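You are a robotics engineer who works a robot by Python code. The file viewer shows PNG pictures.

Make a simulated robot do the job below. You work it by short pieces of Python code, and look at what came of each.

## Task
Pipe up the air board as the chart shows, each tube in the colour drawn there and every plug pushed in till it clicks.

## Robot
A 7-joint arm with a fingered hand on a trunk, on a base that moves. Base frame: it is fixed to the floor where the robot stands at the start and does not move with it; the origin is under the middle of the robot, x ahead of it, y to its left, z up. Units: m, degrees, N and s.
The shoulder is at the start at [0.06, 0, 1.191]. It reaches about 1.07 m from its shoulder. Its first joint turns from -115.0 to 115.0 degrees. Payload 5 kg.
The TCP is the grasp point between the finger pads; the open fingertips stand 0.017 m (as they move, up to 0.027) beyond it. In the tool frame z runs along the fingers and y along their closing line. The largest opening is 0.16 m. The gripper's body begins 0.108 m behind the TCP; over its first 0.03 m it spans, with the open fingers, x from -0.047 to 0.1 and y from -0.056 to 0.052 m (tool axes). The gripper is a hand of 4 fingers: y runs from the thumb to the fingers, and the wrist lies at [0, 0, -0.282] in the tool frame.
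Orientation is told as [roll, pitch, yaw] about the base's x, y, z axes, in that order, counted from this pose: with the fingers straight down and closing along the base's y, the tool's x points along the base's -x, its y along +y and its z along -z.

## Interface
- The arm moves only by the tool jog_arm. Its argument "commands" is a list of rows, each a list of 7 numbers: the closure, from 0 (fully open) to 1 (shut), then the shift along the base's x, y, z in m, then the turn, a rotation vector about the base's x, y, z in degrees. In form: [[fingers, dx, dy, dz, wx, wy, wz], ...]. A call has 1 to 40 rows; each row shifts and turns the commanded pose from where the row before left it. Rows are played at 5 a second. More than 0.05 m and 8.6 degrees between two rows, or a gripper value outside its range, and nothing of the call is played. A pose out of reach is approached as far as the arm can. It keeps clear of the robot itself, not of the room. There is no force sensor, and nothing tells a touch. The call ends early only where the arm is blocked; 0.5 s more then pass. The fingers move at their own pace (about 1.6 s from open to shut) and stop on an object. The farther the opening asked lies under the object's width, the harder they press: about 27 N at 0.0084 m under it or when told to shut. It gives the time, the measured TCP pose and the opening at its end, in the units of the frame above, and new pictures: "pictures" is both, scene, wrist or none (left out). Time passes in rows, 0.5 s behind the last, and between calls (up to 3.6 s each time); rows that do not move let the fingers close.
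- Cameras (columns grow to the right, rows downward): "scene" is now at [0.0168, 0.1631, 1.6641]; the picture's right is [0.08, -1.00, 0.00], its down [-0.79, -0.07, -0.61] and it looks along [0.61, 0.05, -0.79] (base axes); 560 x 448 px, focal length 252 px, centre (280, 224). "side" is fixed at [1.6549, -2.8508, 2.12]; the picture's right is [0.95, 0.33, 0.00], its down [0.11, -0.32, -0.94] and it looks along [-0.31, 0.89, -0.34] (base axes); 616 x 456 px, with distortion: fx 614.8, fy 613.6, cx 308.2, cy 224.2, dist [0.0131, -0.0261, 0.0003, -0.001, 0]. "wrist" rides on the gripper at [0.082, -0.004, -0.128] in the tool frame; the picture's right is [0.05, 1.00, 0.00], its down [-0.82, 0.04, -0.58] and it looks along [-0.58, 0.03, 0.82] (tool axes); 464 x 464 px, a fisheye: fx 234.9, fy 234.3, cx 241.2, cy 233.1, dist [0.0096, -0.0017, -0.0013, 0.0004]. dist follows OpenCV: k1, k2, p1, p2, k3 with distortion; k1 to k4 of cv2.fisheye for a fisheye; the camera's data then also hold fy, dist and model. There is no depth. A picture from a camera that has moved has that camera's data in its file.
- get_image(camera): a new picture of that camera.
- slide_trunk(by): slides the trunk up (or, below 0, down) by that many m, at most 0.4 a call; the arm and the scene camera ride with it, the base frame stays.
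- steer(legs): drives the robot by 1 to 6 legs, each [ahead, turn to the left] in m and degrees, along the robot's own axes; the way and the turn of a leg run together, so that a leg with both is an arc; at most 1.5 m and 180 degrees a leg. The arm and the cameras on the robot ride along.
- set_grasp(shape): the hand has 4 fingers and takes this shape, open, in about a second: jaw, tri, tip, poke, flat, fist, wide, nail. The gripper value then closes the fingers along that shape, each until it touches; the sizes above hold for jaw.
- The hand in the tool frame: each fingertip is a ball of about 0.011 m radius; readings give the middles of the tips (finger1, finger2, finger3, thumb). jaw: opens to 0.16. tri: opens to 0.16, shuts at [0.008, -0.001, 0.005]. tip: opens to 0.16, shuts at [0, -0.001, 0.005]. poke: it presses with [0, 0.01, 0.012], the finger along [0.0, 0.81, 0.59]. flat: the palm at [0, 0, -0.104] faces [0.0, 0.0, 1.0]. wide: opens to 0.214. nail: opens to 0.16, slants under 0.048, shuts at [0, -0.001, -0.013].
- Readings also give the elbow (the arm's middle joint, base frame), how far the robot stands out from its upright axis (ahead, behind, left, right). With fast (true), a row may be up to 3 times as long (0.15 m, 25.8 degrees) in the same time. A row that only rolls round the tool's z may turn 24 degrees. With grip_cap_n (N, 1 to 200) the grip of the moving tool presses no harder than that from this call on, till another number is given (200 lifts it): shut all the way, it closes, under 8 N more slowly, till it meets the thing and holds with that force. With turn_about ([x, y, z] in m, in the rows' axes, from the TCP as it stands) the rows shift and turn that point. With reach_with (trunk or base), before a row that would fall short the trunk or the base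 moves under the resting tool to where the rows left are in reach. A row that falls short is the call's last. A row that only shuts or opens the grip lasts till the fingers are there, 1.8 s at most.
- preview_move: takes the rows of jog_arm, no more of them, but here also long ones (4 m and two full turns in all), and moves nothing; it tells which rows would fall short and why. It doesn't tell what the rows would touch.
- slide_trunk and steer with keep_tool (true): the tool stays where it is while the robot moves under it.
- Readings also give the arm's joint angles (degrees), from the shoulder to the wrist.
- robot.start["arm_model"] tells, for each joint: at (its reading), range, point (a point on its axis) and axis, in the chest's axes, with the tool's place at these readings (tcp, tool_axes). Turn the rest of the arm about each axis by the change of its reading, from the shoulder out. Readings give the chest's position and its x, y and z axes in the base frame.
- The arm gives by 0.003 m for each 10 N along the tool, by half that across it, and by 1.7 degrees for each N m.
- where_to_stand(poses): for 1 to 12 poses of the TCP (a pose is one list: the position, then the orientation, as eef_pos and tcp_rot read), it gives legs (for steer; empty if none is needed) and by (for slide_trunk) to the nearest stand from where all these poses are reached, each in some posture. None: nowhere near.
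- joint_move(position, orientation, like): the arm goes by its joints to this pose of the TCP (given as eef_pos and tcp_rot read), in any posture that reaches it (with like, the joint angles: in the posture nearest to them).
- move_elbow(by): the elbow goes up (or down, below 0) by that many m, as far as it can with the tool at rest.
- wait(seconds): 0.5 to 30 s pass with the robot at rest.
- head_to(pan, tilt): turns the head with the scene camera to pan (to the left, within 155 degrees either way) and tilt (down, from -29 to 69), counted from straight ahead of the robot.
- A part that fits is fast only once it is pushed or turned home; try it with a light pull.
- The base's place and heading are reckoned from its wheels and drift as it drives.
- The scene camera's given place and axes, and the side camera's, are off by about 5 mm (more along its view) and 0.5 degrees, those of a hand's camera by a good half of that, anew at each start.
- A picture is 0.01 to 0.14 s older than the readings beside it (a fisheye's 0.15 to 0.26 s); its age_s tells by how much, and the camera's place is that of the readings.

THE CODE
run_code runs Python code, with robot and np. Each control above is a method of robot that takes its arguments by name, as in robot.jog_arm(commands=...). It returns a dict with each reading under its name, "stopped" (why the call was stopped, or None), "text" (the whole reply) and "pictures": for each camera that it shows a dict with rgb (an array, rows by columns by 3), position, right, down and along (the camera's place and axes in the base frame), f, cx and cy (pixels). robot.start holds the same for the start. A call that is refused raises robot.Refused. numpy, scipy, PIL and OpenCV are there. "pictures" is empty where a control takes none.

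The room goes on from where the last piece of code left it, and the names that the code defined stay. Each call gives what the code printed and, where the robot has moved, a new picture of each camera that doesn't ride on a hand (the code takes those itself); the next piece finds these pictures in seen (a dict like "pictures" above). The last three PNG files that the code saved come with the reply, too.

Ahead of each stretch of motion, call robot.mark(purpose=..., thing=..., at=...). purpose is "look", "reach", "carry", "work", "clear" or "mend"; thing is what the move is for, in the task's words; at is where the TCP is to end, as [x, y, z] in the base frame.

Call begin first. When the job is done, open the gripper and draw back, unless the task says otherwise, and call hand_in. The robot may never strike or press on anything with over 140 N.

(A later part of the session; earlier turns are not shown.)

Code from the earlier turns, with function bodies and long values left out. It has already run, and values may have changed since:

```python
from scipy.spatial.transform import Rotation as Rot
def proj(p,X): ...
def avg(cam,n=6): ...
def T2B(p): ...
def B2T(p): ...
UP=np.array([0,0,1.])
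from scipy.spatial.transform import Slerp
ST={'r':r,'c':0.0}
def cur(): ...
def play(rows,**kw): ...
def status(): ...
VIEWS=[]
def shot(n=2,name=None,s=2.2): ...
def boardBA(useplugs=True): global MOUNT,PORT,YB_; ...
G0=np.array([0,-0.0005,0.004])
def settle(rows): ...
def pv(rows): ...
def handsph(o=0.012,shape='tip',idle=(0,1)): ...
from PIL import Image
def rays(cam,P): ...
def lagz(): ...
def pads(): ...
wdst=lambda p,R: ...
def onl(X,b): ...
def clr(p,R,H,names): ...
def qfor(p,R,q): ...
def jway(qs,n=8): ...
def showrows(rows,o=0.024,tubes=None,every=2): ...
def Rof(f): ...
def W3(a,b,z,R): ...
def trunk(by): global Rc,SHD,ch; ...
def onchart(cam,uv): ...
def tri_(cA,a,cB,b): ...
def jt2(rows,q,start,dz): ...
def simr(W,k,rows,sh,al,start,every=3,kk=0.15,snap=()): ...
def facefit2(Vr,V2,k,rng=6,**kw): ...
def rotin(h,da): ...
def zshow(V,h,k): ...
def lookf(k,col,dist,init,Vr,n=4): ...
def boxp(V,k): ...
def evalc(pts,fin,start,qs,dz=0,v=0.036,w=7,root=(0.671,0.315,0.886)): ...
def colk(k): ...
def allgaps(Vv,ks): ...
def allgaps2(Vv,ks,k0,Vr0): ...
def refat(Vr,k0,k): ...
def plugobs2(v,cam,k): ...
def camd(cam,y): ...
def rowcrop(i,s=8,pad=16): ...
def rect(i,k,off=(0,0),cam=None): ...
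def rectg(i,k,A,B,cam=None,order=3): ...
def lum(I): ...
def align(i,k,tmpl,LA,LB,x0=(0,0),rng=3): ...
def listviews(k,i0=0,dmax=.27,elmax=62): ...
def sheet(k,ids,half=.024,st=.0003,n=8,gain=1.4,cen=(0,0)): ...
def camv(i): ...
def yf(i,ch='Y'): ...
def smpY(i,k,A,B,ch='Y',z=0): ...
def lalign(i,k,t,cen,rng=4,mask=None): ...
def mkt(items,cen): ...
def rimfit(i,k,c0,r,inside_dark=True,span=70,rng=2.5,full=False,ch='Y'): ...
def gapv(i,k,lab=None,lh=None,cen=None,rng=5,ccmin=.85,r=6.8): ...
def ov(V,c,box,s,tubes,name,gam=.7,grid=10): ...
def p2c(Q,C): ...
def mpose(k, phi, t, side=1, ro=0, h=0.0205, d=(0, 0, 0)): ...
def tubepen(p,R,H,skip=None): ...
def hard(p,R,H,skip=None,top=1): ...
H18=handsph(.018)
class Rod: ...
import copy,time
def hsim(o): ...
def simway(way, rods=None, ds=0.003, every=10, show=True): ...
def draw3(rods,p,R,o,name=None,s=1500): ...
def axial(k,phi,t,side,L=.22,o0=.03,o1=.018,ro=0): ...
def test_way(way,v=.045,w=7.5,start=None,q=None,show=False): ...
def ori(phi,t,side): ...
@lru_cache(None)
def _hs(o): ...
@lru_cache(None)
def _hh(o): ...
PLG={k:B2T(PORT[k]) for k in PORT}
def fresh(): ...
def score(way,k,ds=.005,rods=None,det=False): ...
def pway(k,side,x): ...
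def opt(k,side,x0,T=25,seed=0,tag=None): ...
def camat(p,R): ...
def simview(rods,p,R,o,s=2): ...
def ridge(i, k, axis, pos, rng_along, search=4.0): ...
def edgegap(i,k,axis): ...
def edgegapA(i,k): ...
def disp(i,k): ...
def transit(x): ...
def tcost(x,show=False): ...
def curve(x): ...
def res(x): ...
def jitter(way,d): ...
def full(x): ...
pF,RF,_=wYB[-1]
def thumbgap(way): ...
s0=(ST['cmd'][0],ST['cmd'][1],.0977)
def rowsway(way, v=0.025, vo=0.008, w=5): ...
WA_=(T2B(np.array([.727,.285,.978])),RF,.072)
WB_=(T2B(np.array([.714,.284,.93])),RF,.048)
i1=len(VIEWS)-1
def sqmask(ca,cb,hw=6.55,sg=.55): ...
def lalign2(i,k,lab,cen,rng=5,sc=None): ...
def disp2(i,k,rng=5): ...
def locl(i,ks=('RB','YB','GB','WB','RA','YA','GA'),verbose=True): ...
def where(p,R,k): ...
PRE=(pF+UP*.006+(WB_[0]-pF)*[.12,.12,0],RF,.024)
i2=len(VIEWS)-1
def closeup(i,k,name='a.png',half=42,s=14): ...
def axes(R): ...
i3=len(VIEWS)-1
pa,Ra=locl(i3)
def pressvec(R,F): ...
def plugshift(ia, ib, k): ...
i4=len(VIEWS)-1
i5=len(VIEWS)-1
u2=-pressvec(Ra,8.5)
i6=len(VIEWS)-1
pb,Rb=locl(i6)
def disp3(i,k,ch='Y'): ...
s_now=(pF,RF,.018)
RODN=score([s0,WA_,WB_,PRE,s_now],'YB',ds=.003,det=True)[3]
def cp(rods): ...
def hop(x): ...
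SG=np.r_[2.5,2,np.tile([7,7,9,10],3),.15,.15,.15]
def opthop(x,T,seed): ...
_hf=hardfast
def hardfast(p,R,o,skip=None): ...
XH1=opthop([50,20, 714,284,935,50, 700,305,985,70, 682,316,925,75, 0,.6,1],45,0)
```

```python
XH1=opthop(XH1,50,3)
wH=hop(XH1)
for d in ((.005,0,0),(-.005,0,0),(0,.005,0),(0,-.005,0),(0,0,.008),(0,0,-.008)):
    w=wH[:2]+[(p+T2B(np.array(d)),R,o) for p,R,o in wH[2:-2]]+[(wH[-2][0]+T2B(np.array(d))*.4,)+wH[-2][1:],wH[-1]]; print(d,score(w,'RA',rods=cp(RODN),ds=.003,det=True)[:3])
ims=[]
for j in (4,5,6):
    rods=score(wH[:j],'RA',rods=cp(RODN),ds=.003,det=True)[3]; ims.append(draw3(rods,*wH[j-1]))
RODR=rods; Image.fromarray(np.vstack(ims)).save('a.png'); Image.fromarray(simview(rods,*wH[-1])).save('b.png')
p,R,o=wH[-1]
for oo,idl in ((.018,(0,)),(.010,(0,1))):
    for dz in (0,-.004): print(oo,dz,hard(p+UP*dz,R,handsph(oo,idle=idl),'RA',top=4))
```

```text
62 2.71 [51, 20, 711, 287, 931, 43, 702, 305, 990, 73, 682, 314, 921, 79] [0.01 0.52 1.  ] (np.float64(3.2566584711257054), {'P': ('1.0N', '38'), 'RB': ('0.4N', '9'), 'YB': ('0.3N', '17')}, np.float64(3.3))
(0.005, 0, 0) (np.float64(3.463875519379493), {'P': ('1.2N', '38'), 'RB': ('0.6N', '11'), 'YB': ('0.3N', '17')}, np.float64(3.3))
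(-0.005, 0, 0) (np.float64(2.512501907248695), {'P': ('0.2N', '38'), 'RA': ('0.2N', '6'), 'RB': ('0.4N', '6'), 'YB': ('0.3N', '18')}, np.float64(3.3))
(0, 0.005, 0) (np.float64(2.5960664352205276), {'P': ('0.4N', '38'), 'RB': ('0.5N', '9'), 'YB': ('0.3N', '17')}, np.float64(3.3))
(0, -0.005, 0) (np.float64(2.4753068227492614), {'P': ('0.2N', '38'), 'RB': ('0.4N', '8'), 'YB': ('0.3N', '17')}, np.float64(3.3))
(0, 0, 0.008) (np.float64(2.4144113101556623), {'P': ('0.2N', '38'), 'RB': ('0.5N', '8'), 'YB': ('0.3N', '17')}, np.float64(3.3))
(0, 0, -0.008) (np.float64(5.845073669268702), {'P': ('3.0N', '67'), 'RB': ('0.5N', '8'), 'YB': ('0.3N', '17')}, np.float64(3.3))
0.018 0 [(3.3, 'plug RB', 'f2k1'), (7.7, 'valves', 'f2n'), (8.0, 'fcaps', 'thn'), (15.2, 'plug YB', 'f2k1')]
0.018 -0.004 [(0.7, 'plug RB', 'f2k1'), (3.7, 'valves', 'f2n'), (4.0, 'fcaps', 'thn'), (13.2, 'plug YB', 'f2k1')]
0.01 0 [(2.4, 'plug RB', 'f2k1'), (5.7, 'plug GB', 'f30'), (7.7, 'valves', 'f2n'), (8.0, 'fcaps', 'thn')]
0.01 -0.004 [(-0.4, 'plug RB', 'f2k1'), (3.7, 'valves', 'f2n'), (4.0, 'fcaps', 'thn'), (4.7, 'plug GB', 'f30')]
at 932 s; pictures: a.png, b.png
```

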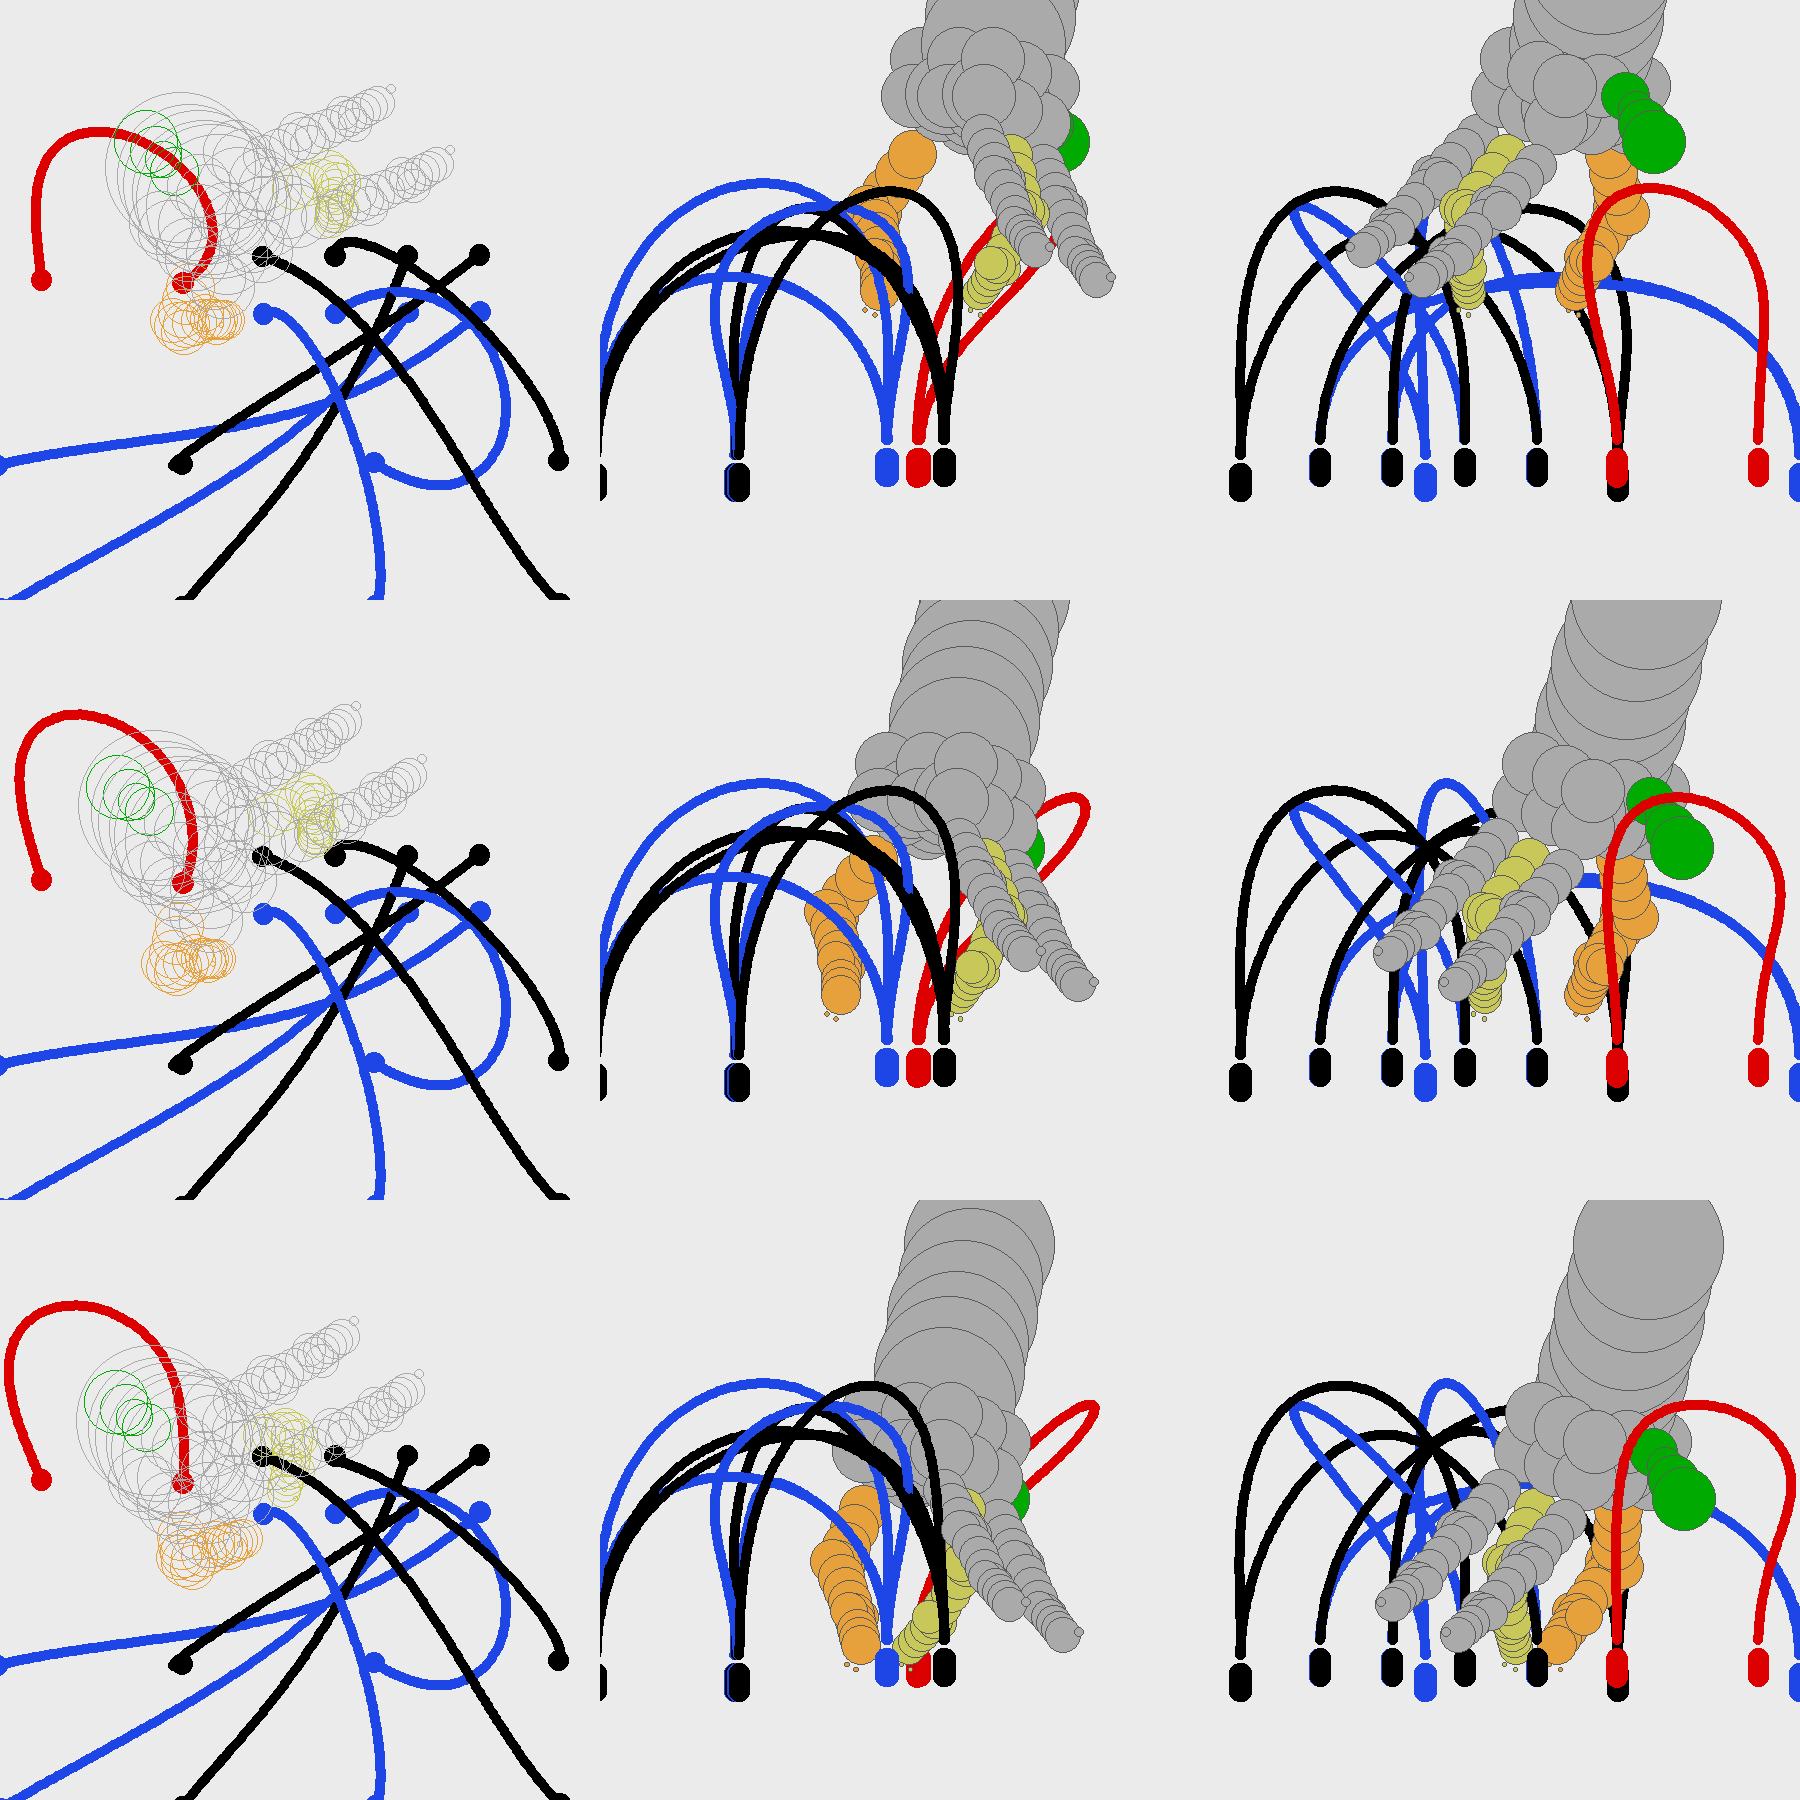

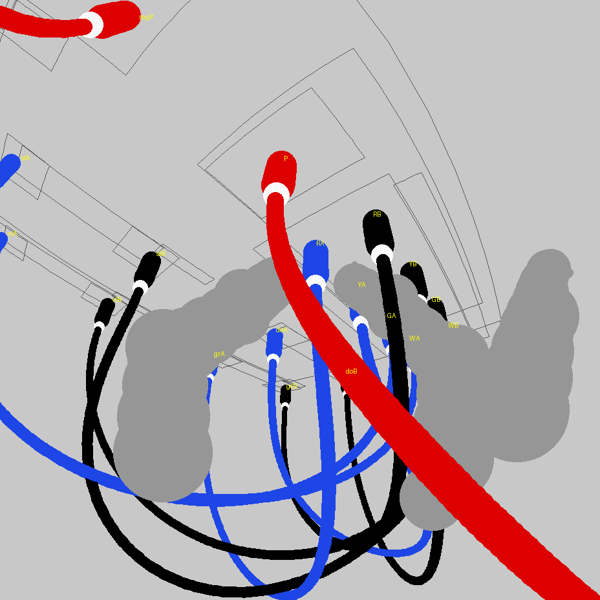

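```python
def mpose2(k,phi,t,lat,h=.026):
    p,R=mpose(k,phi,t,-1,h=h); es,ey=axes(R); Q=Rot.from_rotvec(np.cross(ey,UP)*np.radians(lat)).as_matrix(); R=Q@R; return PORT[k]+UP*h-R@G0,R
out=[]
for phi in (40,43,46,49,52):
    for t in (15,18,21):
        for lat in (0,4,8):
            p,R=mpose2('RA',phi,t,lat); a=hard(p-UP*.003,R,handsph(.010),'RA',top=2); b=hard(p,R,handsph(.02,idle=(0,)),'RA')[0]; tp=tubepen(p,R,handsph(.012),'RA')
            out.append((-min(a[0][0],b[0])+sum(v[0] for v in tp.values())*5,phi,t,lat,a,b,{k:v[1:] for k,v in tp.items()}))
for o_ in sorted(out,key=lambda x:x[0])[:12]: print(o_[1:])
```

```text
(49, 18, 4, [(3.0, 'plug RB', 'f2k1'), (3.3, 'valves', 'thn')], (6.2, 'fcaps', 'thn'), {'P': (18, 142, 'palm'), 'RB': (5, 37, 'f21'), 'YB': (13, 74, 'f32')})
(49, 15, 4, [(2.7, 'plug GB', 'f30'), (3.3, 'valves', 'thn')], (6.2, 'fcaps', 'thn'), {'P': (17, 123, 'palm'), 'RB': (12, 99, 'f32'), 'YB': (13, 74, 'f3k2')})
(52, 15, 4, [(2.7, 'plug RB', 'f2k1'), (3.3, 'valves', 'thn')], (6.1, 'plug RB', 'f2k1'), {'P': (20, 118, 'palm'), 'RB': (5, 37, 'f21'), 'YB': (13, 74, 'f32')})
(49, 21, 4, [(2.0, 'plug RB', 'f2k1'), (3.3, 'valves', 'thn')], (5.6, 'plug RB', 'f2k1'), {'P': (15, 147, 'palm'), 'RB': (5, 37, 'f21'), 'YB': (11, 60, 'f31')})
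(49, 15, 8, [(1.9, 'valves', 'thn'), (2.3, 'fcaps', 'thn')], (4.4, 'valves', 'thn'), {'P': (20, 118, 'palm'), 'RB': (8, 51, 'f21'), 'YB': (9, 74, 'f31')})
(49, 18, 0, [(1.5, 'plug GB', 'f30'), (1.7, 'plug RB', 'f2k1')], (5.0, 'plug RB', 'f2k1'), {'P': (19, 147, 'palm'), 'RB': (5, 94, 'f32'), 'YB': (13, 74, 'f32')})
(46, 21, 8, [(1.9, 'valves', 'thn'), (2.2, 'fcaps', 'thn')], (4.5, 'fcaps', 'thn'), {'P': (13, 118, 'palm'), 'GB': (2, 23, 'f30'), 'RB': (6, 37, 'f21'), 'YB': (12, 74, 'f31')})
(52, 18, 4, [(1.8, 'plug RB', 'f2k1'), (3.3, 'valves', 'thn')], (5.3, 'plug RB', 'f2k1'), {'P': (17, 118, 'palm'), 'RB': (6, 37, 'f21'), 'YB': (11, 60, 'f31')})
(46, 15, 8, [(1.9, 'valves', 'thn'), (2.5, 'fcaps', 'thn')], (4.3, 'valves', 'thn'), {'P': (20, 118, 'palm'), 'GB': (3, 18, 'f30'), 'RB': (13, 99, 'f32'), 'YB': (6, 79, 'f3k2')})
(49, 18, 8, [(1.9, 'valves', 'thn'), (2.2, 'fcaps', 'thn')], (4.5, 'fcaps', 'thn'), {'P': (19, 118, 'palm'), 'RB': (8, 42, 'f21'), 'YB': (12, 74, 'f31')})
(49, 21, 8, [(1.9, 'valves', 'thn'), (2.2, 'fcaps', 'thn')], (4.5, 'fcaps', 'thn'), {'P': (13, 118, 'palm'), 'RB': (8, 37, 'f21'), 'YB': (15, 74, 'f31')})
(46, 18, 8, [(1.9, 'valves', 'thn'), (2.3, 'fcaps', 'thn')], (4.3, 'valves', 'thn'), {'P': (20, 118, 'palm'), 'GB': (2, 18, 'f30'), 'RB': (7, 51, 'f21'), 'YB': (9, 74, 'f31')})
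at 932 s; pictures: none, as the robot has not moved
```

```python
pRA,RRA=mpose2('RA',49,19,3); slR=Slerp([0,1],Rot.from_matrix([RF,RRA])); Rm=lambda f:slR(f).as_matrix()
H0=(pF+UP*.004,RF,.024); H1=(T2B(np.array([.713,.285,.931])),RF,.046); H2=(T2B(np.array([.712,.293,.985])),Rm(.2),.06); H3=(T2B(np.array([.697,.308,1.0])),Rm(.7),.072); H4=(T2B(np.array([.686,.314,.97])),RRA,.076); H5=(T2B(np.array([.681,.314,.921])),RRA,.076)
es,ey=axes(RRA); H6=(pRA+UP*.006+es*.002,RRA,.026); HF=(pRA,RRA,.018)
wH=[s_now,H0,H1,H2,H3,H4,H5,H6,HF]
for d in ((0,0,0),(.005,0,0),(-.005,0,0),(0,.005,0),(0,-.005,0),(0,0,.008),(0,0,-.008)):
    w=wH[:2]+[(p+T2B(np.array(d)),R,o) for p,R,o in wH[2:-3]]+[(H5[0]+T2B(np.array(d))*.4,)+H5[1:],H6,HF]; r_=score(w,'RA',rods=cp(RODN),ds=.003,det=True); print(d,r_[:3])
    if not any(d): RODR=r_[3]
for top in ((.69,.315,1.10),(.675,.315,1.10),(.66,.315,1.10)):
    w=[HF,H6,H5,(T2B(np.array(top)),RRA,.09)]; print('out',top,score(w,'RA',rods=cp(RODR),ds=.003,det=True)[:3])
print(thumbgap([H3,H4,H5]))
```

```text
(0, 0, 0) (np.float64(2.9211080313030466), {'P': ('0.3N', '43'), 'RB': ('0.5N', '9'), 'YB': ('0.5N', '22')}, np.float64(4.0))
(0.005, 0, 0) (np.float64(2.8445170787485314), {'P': ('0.1N', '43'), 'RB': ('0.6N', '12'), 'YB': ('0.4N', '22')}, np.float64(4.0))
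(-0.005, 0, 0) (np.float64(2.8422601994102816), {'P': ('0.1N', '43'), 'RA': ('0.1N', '5'), 'RB': ('0.4N', '7'), 'YB': ('0.5N', '22')}, np.float64(4.0))
(0, 0.005, 0) (np.float64(3.009515721658644), {'P': ('0.3N', '43'), 'RB': ('0.5N', '9'), 'YB': ('0.5N', '22')}, np.float64(4.0))
(0, -0.005, 0) (np.float64(2.7701101750753514), {'P': ('0.1N', '43'), 'RB': ('0.5N', '9'), 'YB': ('0.5N', '22')}, np.float64(4.0))
(0, 0, 0.008) (np.float64(2.7597705360603024), {'P': ('0.1N', '43'), 'RB': ('0.5N', '9'), 'YB': ('0.5N', '22')}, np.float64(4.0))
(0, 0, -0.008) (np.float64(3.1535232865686456), {'P': ('0.1N', '43'), 'RB': ('0.5N', '9'), 'YB': ('0.8N', '22')}, np.float64(4.0))
out (0.69, 0.315, 1.1) (np.float64(2.4728780622170596), {'P': ('0.3N', '42'), 'YB': ('1.0N', '21')}, np.float64(6.9))
out (0.675, 0.315, 1.1) (np.float64(2.364338256824614), {'P': ('0.2N', '42'), 'YB': ('1.0N', '21')}, np.float64(6.9))
out (0.66, 0.315, 1.1) (np.float64(2.313281083079988), {'P': ('0.2N', '42'), 'YB': ('1.0N', '21')}, np.float64(6.9))
{'P': 21, 'RB': 11, 'RA': 28, 'YB': -3}
at 932 s; pictures: none, as the robot has not moved
```

```python
DOFF=np.array([.003,0,.0005])
robot.mark(purpose='mend',thing="blue tube's plug in the red valve's port A, not quite home",at=[float(x) for x in pRA])
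ST['c']=.85; rows=[[.85,0,0,0,0,0,0]]+rowsway([(H0[0]+UP*.004,)+H0[1:],H1,H2,H3,H4],v=.018,vo=.007,w=4); rows=settle(rows); print(len(rows),pv(rows))
play(rows); status(); robot.get_image(camera='wrist'); V7=shot(6,'w.png',3); i7=len(VIEWS)-1; pa,Ra=locl(i7)
for k in ('YB','RB','GB','RA','YA'): print(k,disp2(i7,k))
SDb=avg('side',4); ov(SDb,SDb,[262,150,365,255],10,[],'c.png')
```

```text
14 every row is in reach
t 936.0 tcp [0.5087 0.5555 0.9688] T [0.6853 0.3126 0.9688] rot [3.1, -19.0, -109.0] open 0.0751 | meas-cmd mm [ 2.9 -1.6 -0.7] deg [-0.    0.07  0.01] q [-6.1, 89.3, 67.9, 63.2, 139.3, -109.0, -36.7]
loc ['RB', 'YB', 'GB', 'YA'] h [-1.32 -1.33] dv [ 0.46  0.88 -0.38 -0.13 -0.01 -0.05] res 0.05 tcp-read [0.8 2.1 1.4]
YB (array([-1.3091, -1.368 ]), np.float64(0.8997176667161468), ([0.21, 0.08], 'gap -0.19 side 0.17', 0.25, -107, 53))
RB (array([-1.3278, -1.188 ]), np.float64(0.9228601869959584), ([0.05, -0.44], 'gap 0.72 side 0.23', 0.14, -115, 62))
GB (array([-1.1582, -1.4423]), np.float64(0.8230491375186911), ([-0.58, -0.63], 'gap 0.78 side -0.42', 0.24, -103, 46))
RA (array([-1.0846, -1.0867]), np.float64(0.7681270772913117), ([-0.27, -0.36], 'gap 0.73 side 0.03', 0.15, -130, 58))
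YA (array([-1.4698, -1.2944]), np.float64(0.8908747425124498), ([-0.15, -0.35], 'gap 0.47 side 0.04', 0.22, -119, 50))
at 936 s; pictures: scene, side, w.png, c.png
```

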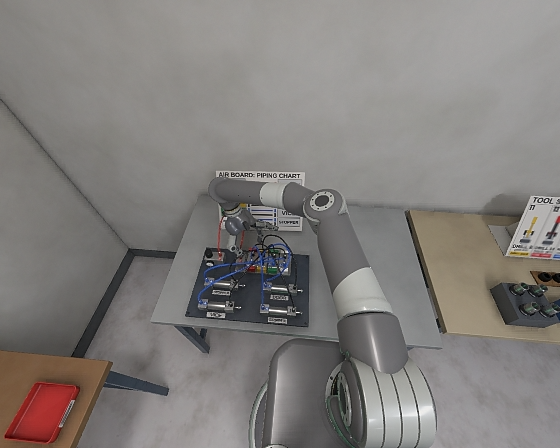

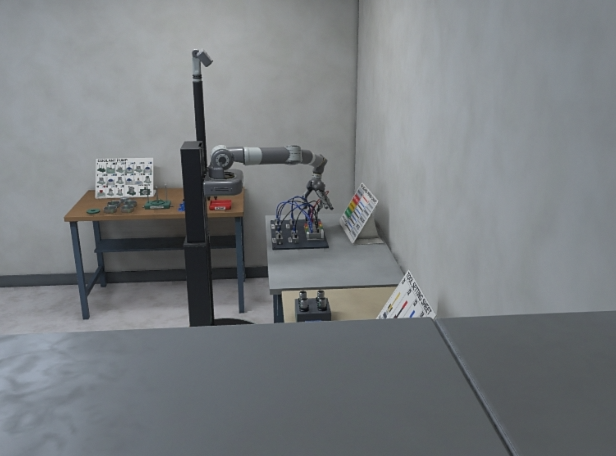

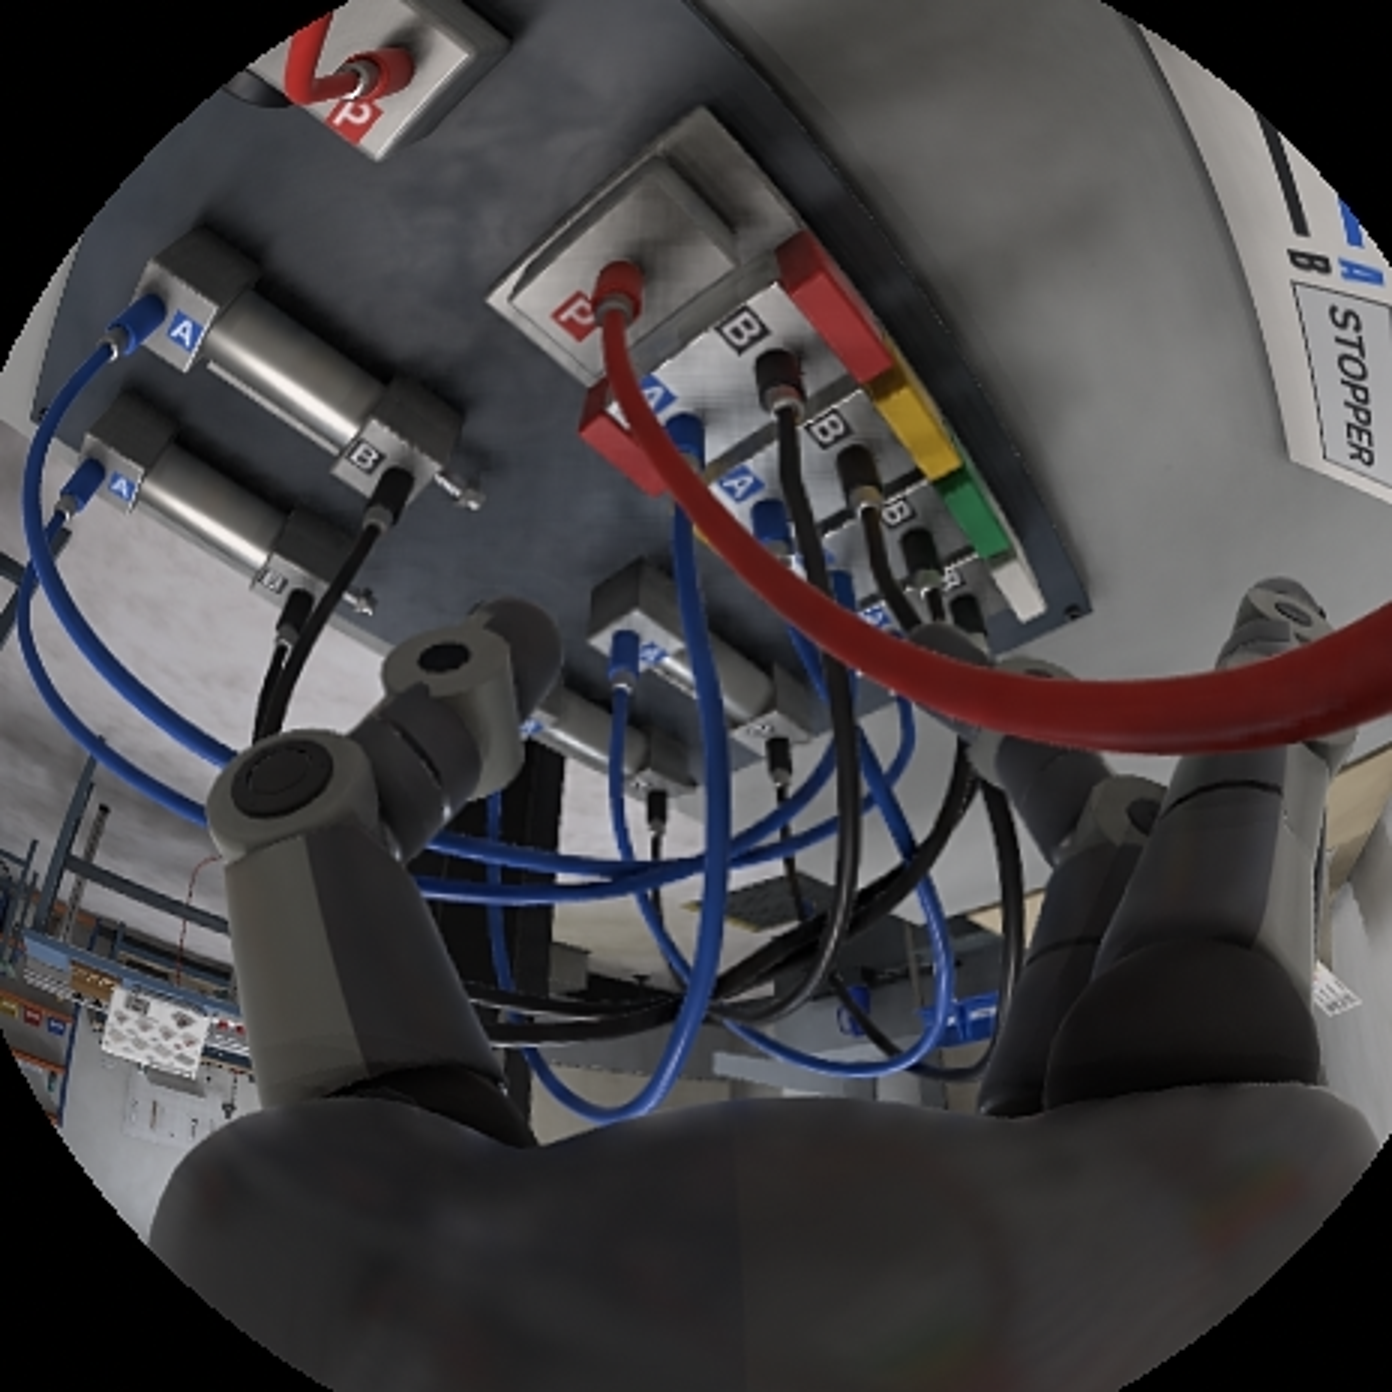

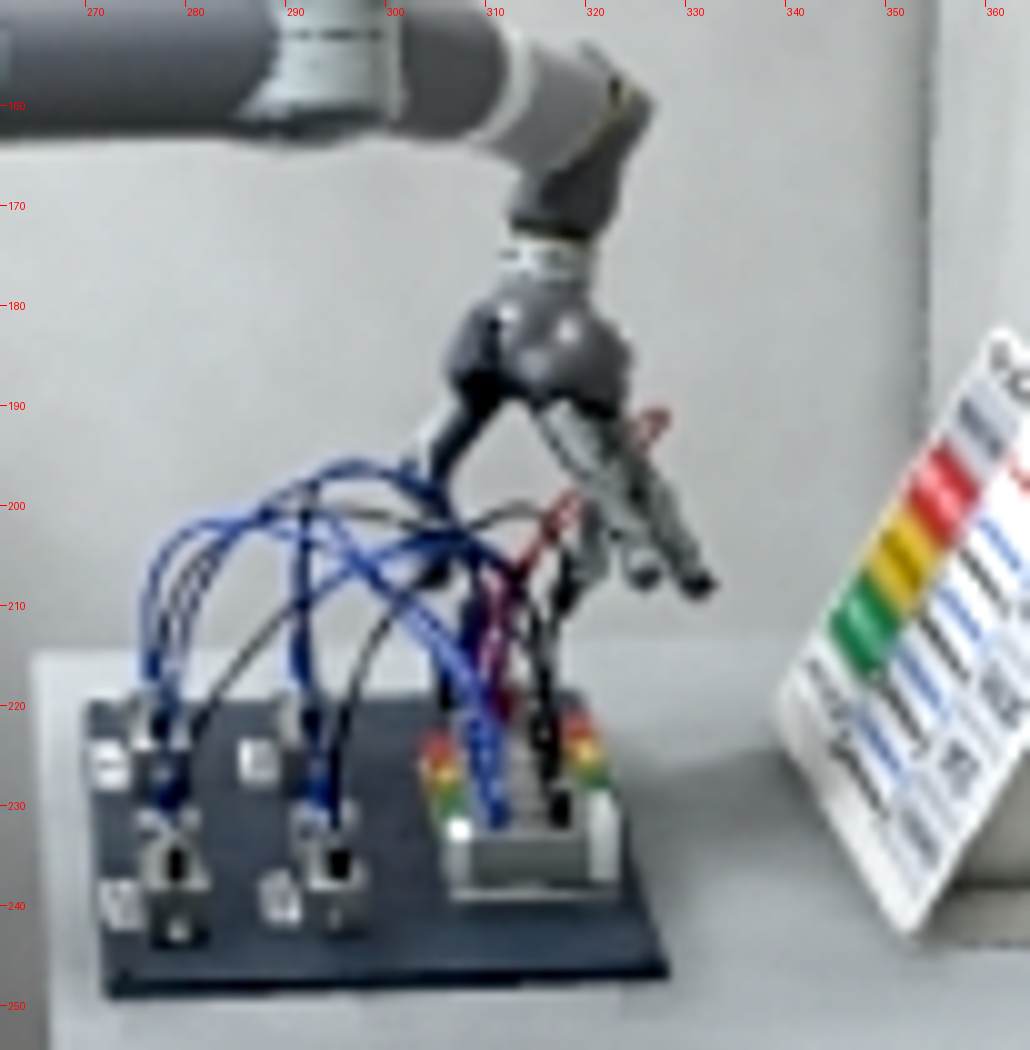

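```python
DOFF=(pa-ST['cmd'][0])*.5+DOFF*.5; print(DOFF)
rows=settle(rowsway([H5,H6],v=.016,vo=.007)); print(len(rows),pv(rows))
play(rows); status(); print(pads()); robot.get_image(camera='wrist'); V8=shot(6,'w.png',3); i8=len(VIEWS)-1; pa,Ra=locl(i8); print('pinch vs RA',where(pa,Ra,'RA'),where(*cur(),'RA')); closeup(i8,'RA',half=60,s=10)
for k in ('YB','RB','RA','YA'): print(k,disp2(i8,k))
```

```text
[0.0029 0.0003 0.0006]
13 every row is in reach
t 939.1 tcp [0.4956 0.5529 0.8938] T [0.6722 0.3153 0.8938] rot [3.1, -19.0, -109.1] open 0.0276 | meas-cmd mm [ 2.7 -1.4  1.3] deg [-0.    0.07 -0.09] q [-7.8, 96.4, 66.7, 60.0, 132.1, -103.4, -39.1]
(np.float64(41.7), [[0.0001, 0.0192, 0.0037], [0.0, -0.0225, 0.0023]])
loc ['RB', 'YB', 'RA', 'YA'] h [-0.34 -1.79] dv [-0.18  1.19 -0.39 -0.06  0.1  -0.06] res 0.07 tcp-read [ 1.   1.2 -0.5]
pinch vs RA [ 1.9  0.3 32.2] [ 0.3  0.3 32.7]
YB (array([-0.2282, -1.8191]), np.float64(0.8454747225714061), ([0.03, -0.12], 'gap 0.09 side 0.05', 0.23, -102, 41))
RB (array([-0.3666, -1.7513]), np.float64(0.89841050728266), ([0.02, -0.49], 'gap 0.58 side 0.18', 0.12, -109, 51))
RA (array([-0.5324, -1.7354]), np.float64(0.881566629139654), ([-0.14, -0.68], 'gap 0.68 side 0.29', 0.3, -126, 46))
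YA (array([-0.3068, -2.0233]), np.float64(0.8748153381563463), None)
at 939 s; pictures: scene, side, w.png, a.png
```

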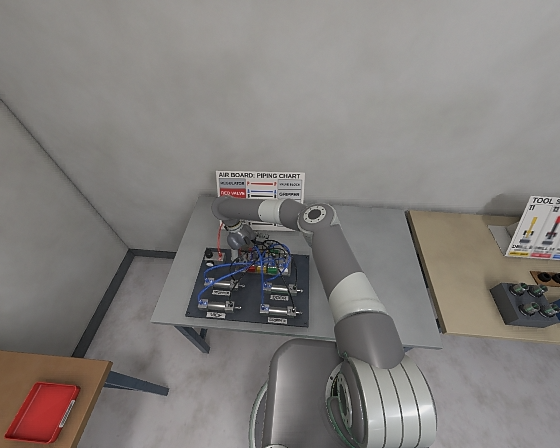

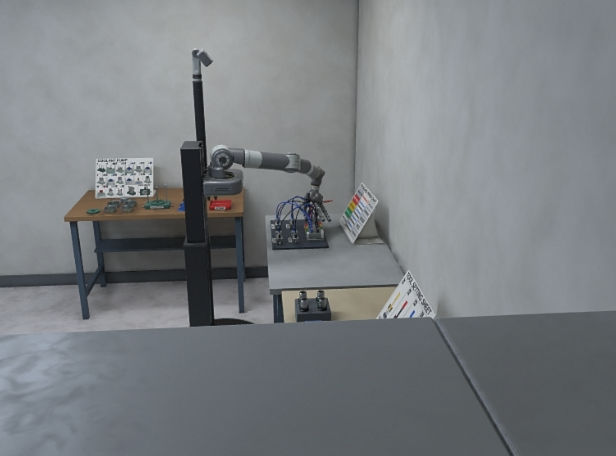

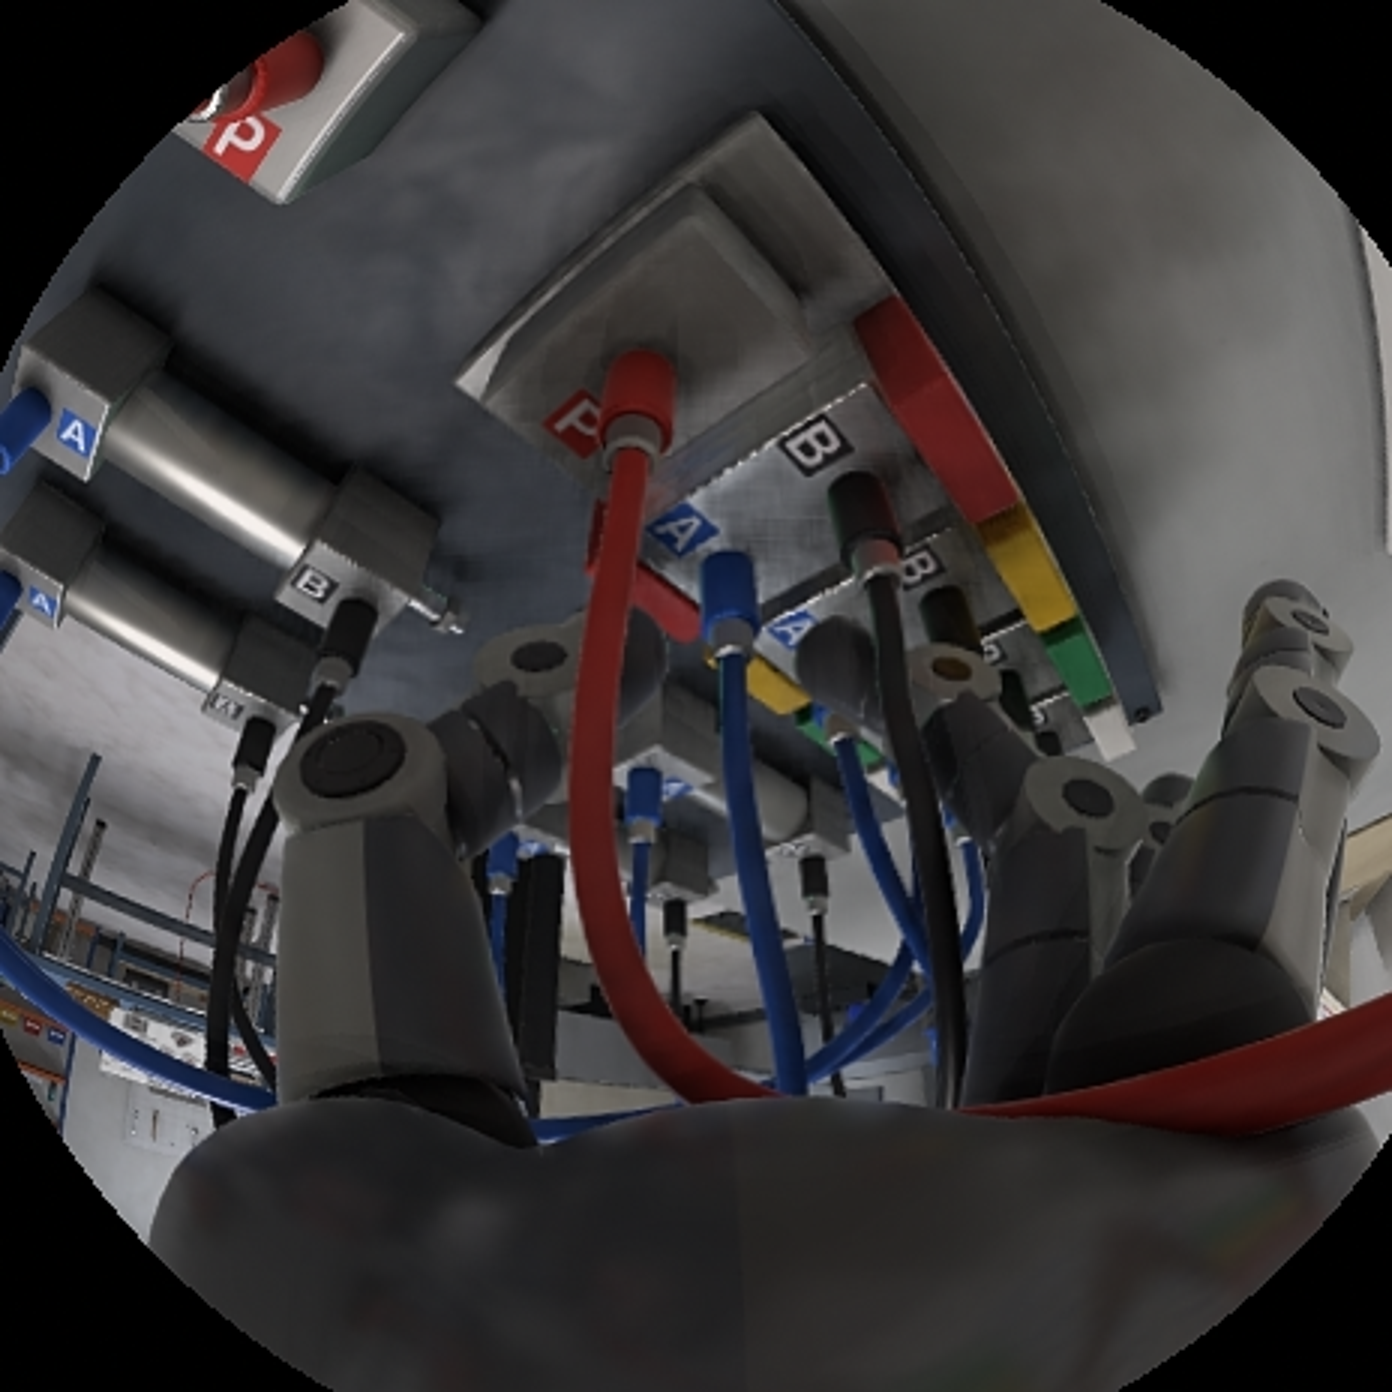

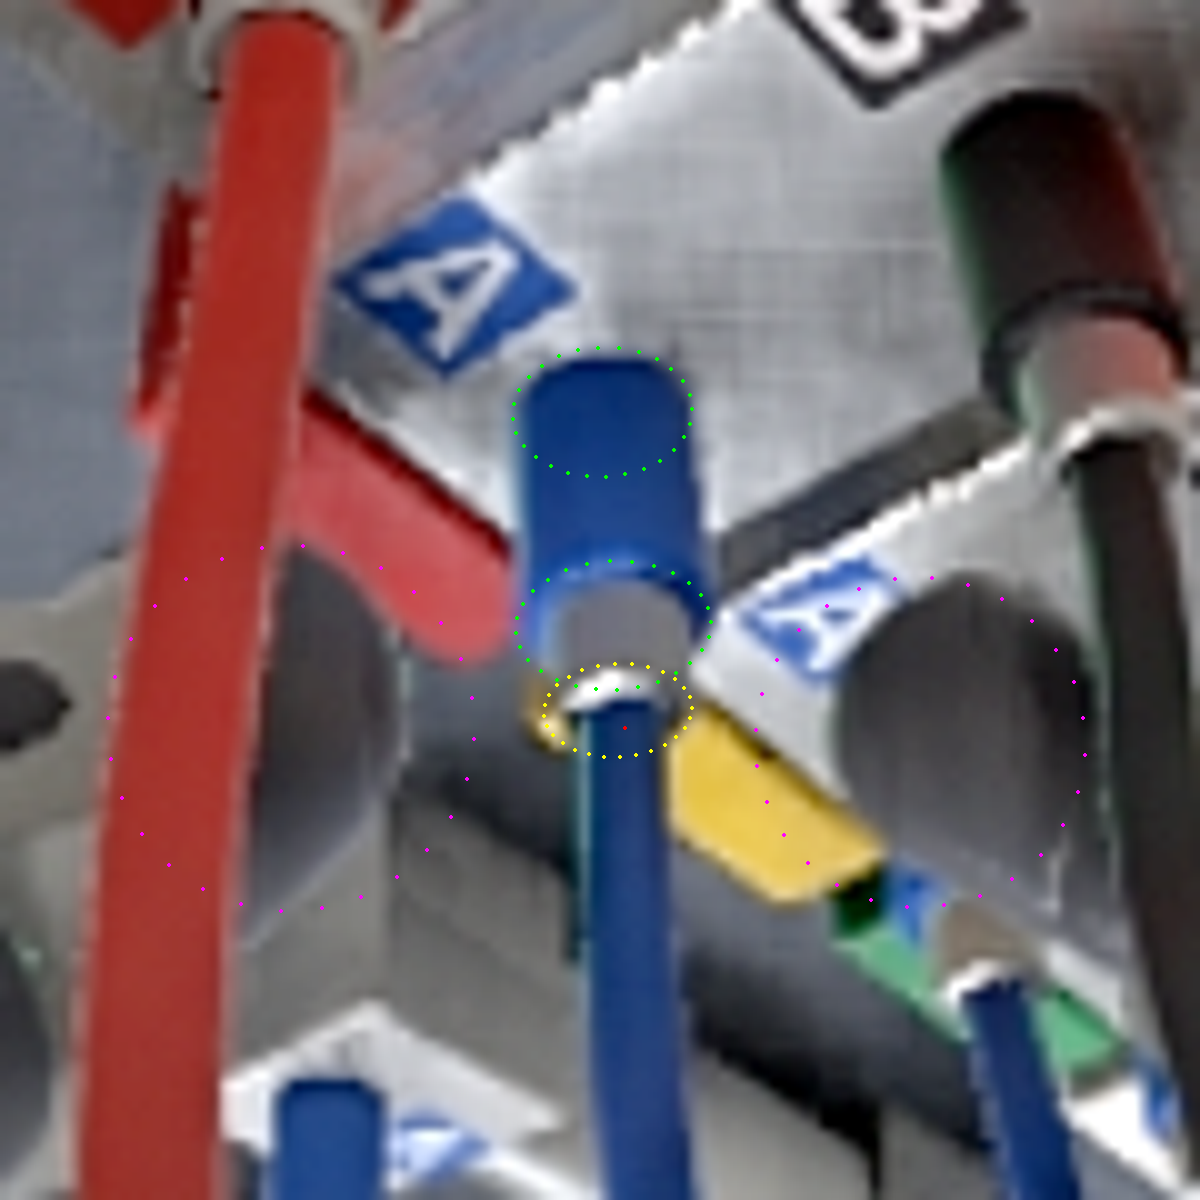

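```python
es,ey=axes(Ra); w_=where(pa,Ra,'RA'); d=(0.7-w_[1])*1e-3*ey+(0.3-w_[0])*1e-3*es+(26.0-w_[2])*1e-3*UP
c0=.875; rows=[[c0]+list(map(float,d*.5))+[0,0,0],[c0]+list(map(float,d*.5))+[0,0,0],[c0,0,0,0,0,0,0],[1,0,0,0,0,0,0]]
play(rows); status(); print(pads()); robot.get_image(camera='wrist'); V9=shot(6); i9=len(VIEWS)-1; pa,Ra=locl(i9); print('pinch vs RA',where(pa,Ra,'RA'),where(*cur(),'RA')); closeup(i9,'RA',half=70,s=9); print(disp2(i9,'RA'))
```

```text
t 941.1 tcp [0.4949 0.552  0.887 ] T [0.6712 0.3147 0.887 ] rot [3.1, -19.0, -109.1] open 0.0074 | meas-cmd mm [ 2.1 -0.6  0.7] deg [-0.    0.07 -0.09] q [-7.8, 96.9, 66.5, 59.7, 131.5, -102.8, -39.5]
(np.float64(29.5), [[-0.0003, 0.0139, 0.0059], [-0.0003, -0.0155, 0.0037]])
loc ['RB', 'YB', 'RA'] h [-1.12 -1.83] dv [ 0.28  1.34 -0.45 -0.12  0.03 -0.01] res 0.04 tcp-read [ 1.2  0.4 -0.6]
pinch vs RA [ 0.3  0.5 25.3] [-0.8 -0.1 25.9]
(array([-1.2753, -1.8344]), np.float64(0.9387216769507982), ([0.08, -0.69], 'gap 0.52 side 0.47', 0.38, -125, 45))
at 941 s; pictures: scene, side, a.png
```

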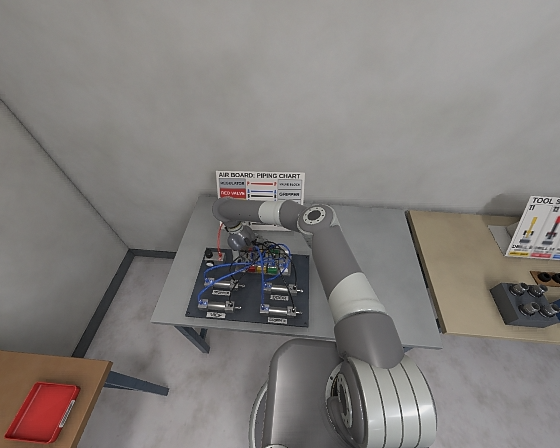

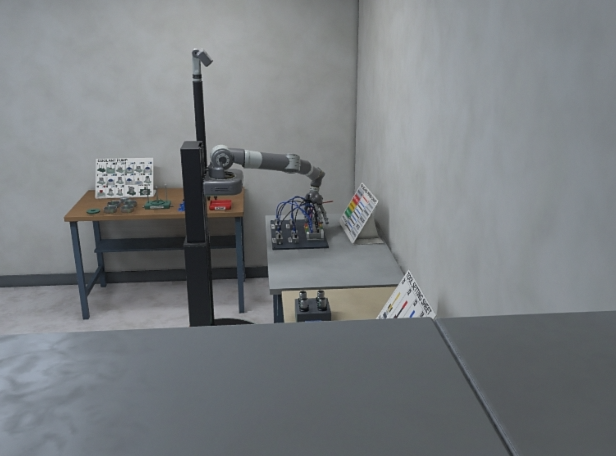

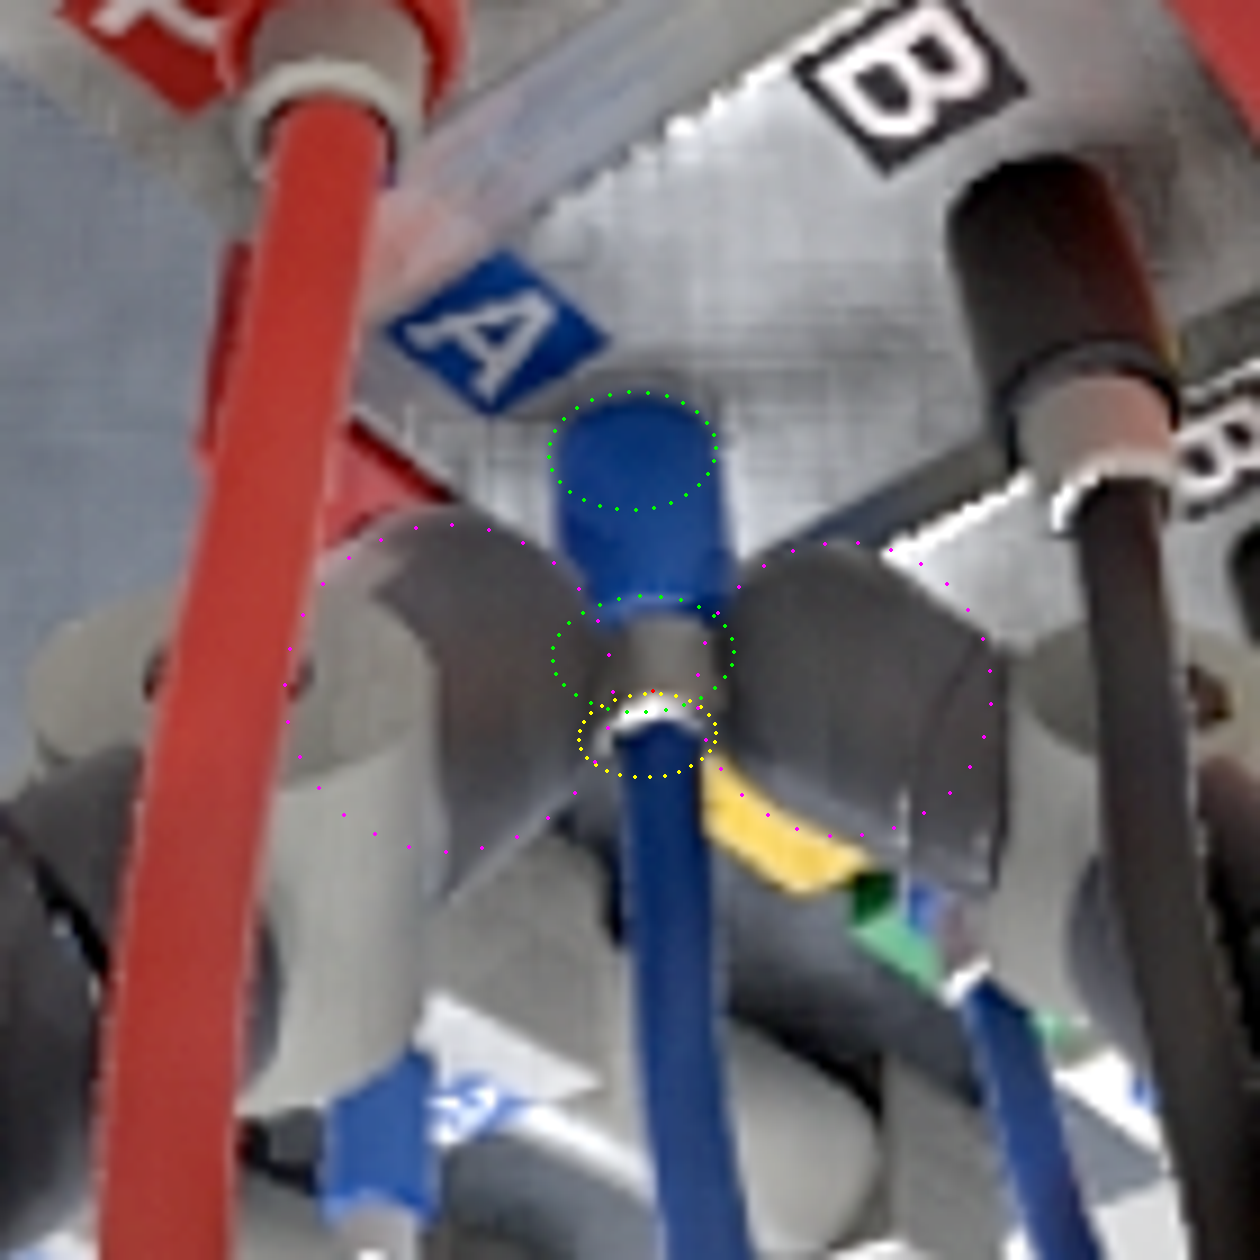

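```python
robot.mark(purpose='mend',thing="press the blue plug home in the red valve's port A",at=[float(x) for x in cur()[0]-UP*.002])
es,ey=axes(Ra); ST['l0']=cur()[0][2]-ST['cmd'][0][2]; PD=pressvec(Ra,43)-UP*.002; d=PD-ey*.0006
play([[1]+list(map(float,d*f))+[0,0,0] for f in (.25,.3,.25,.2)]+[[1,0,0,0,0,0,0]]); status(); print(pads(),'lag',lagz()); robot.get_image(camera='wrist'); V10=shot(6); i10=len(VIEWS)-1; pb,Rb=locl(i10); print('pinch vs RA',where(pb,Rb,'RA'),where(*cur(),'RA')); print(disp2(i10,'RA'),plugshift(i9,i10,'RA'),plugshift(i8,i10,'RA'))
Image.fromarray(np.hstack([np.array(closeup(i,'RA',None,half=45,s=9)) for i in (i9,i10)])).save('a.png'); closeup(i10,'RA','b.png',half=110,s=6)
```

```text
t 942.4 tcp [0.4942 0.5516 0.8854] T [0.6704 0.3147 0.8854] rot [3.1, -18.7, -109.2] open 0.0083 | meas-cmd mm [ 2.3  0.7 13.3] deg [ 0.28 -0.02 -0.19] q [-8.1, 97.2, 66.3, 59.2, 131.1, -102.2, -39.9]
(np.float64(29.7), [[0.0003, 0.0146, 0.0053], [0.0001, -0.015, 0.0031]]) lag 12.609646740687763
loc ['RB', 'RA'] h [-0.08 -0.68] dv [-0.14  0.48 -0.07 -0.03  0.02  0.03] res 0.02 tcp-read [ 1.3  0.4 -1.5]
pinch vs RA [-0.2  0.1 22.8] [-1.4 -0.6 24.3]
(array([-0.0742, -0.6602]), np.float64(0.9352535187990323), ([0.28, -0.28], 'gap 0.06 side 0.39', 0.35, -125, 45)) [(-0.36, 0.98), (0.97, 0.92)] [(-0.7, 0.99), (2.03, 0.88)]
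at 942 s; pictures: scene, side, a.png, b.png
```

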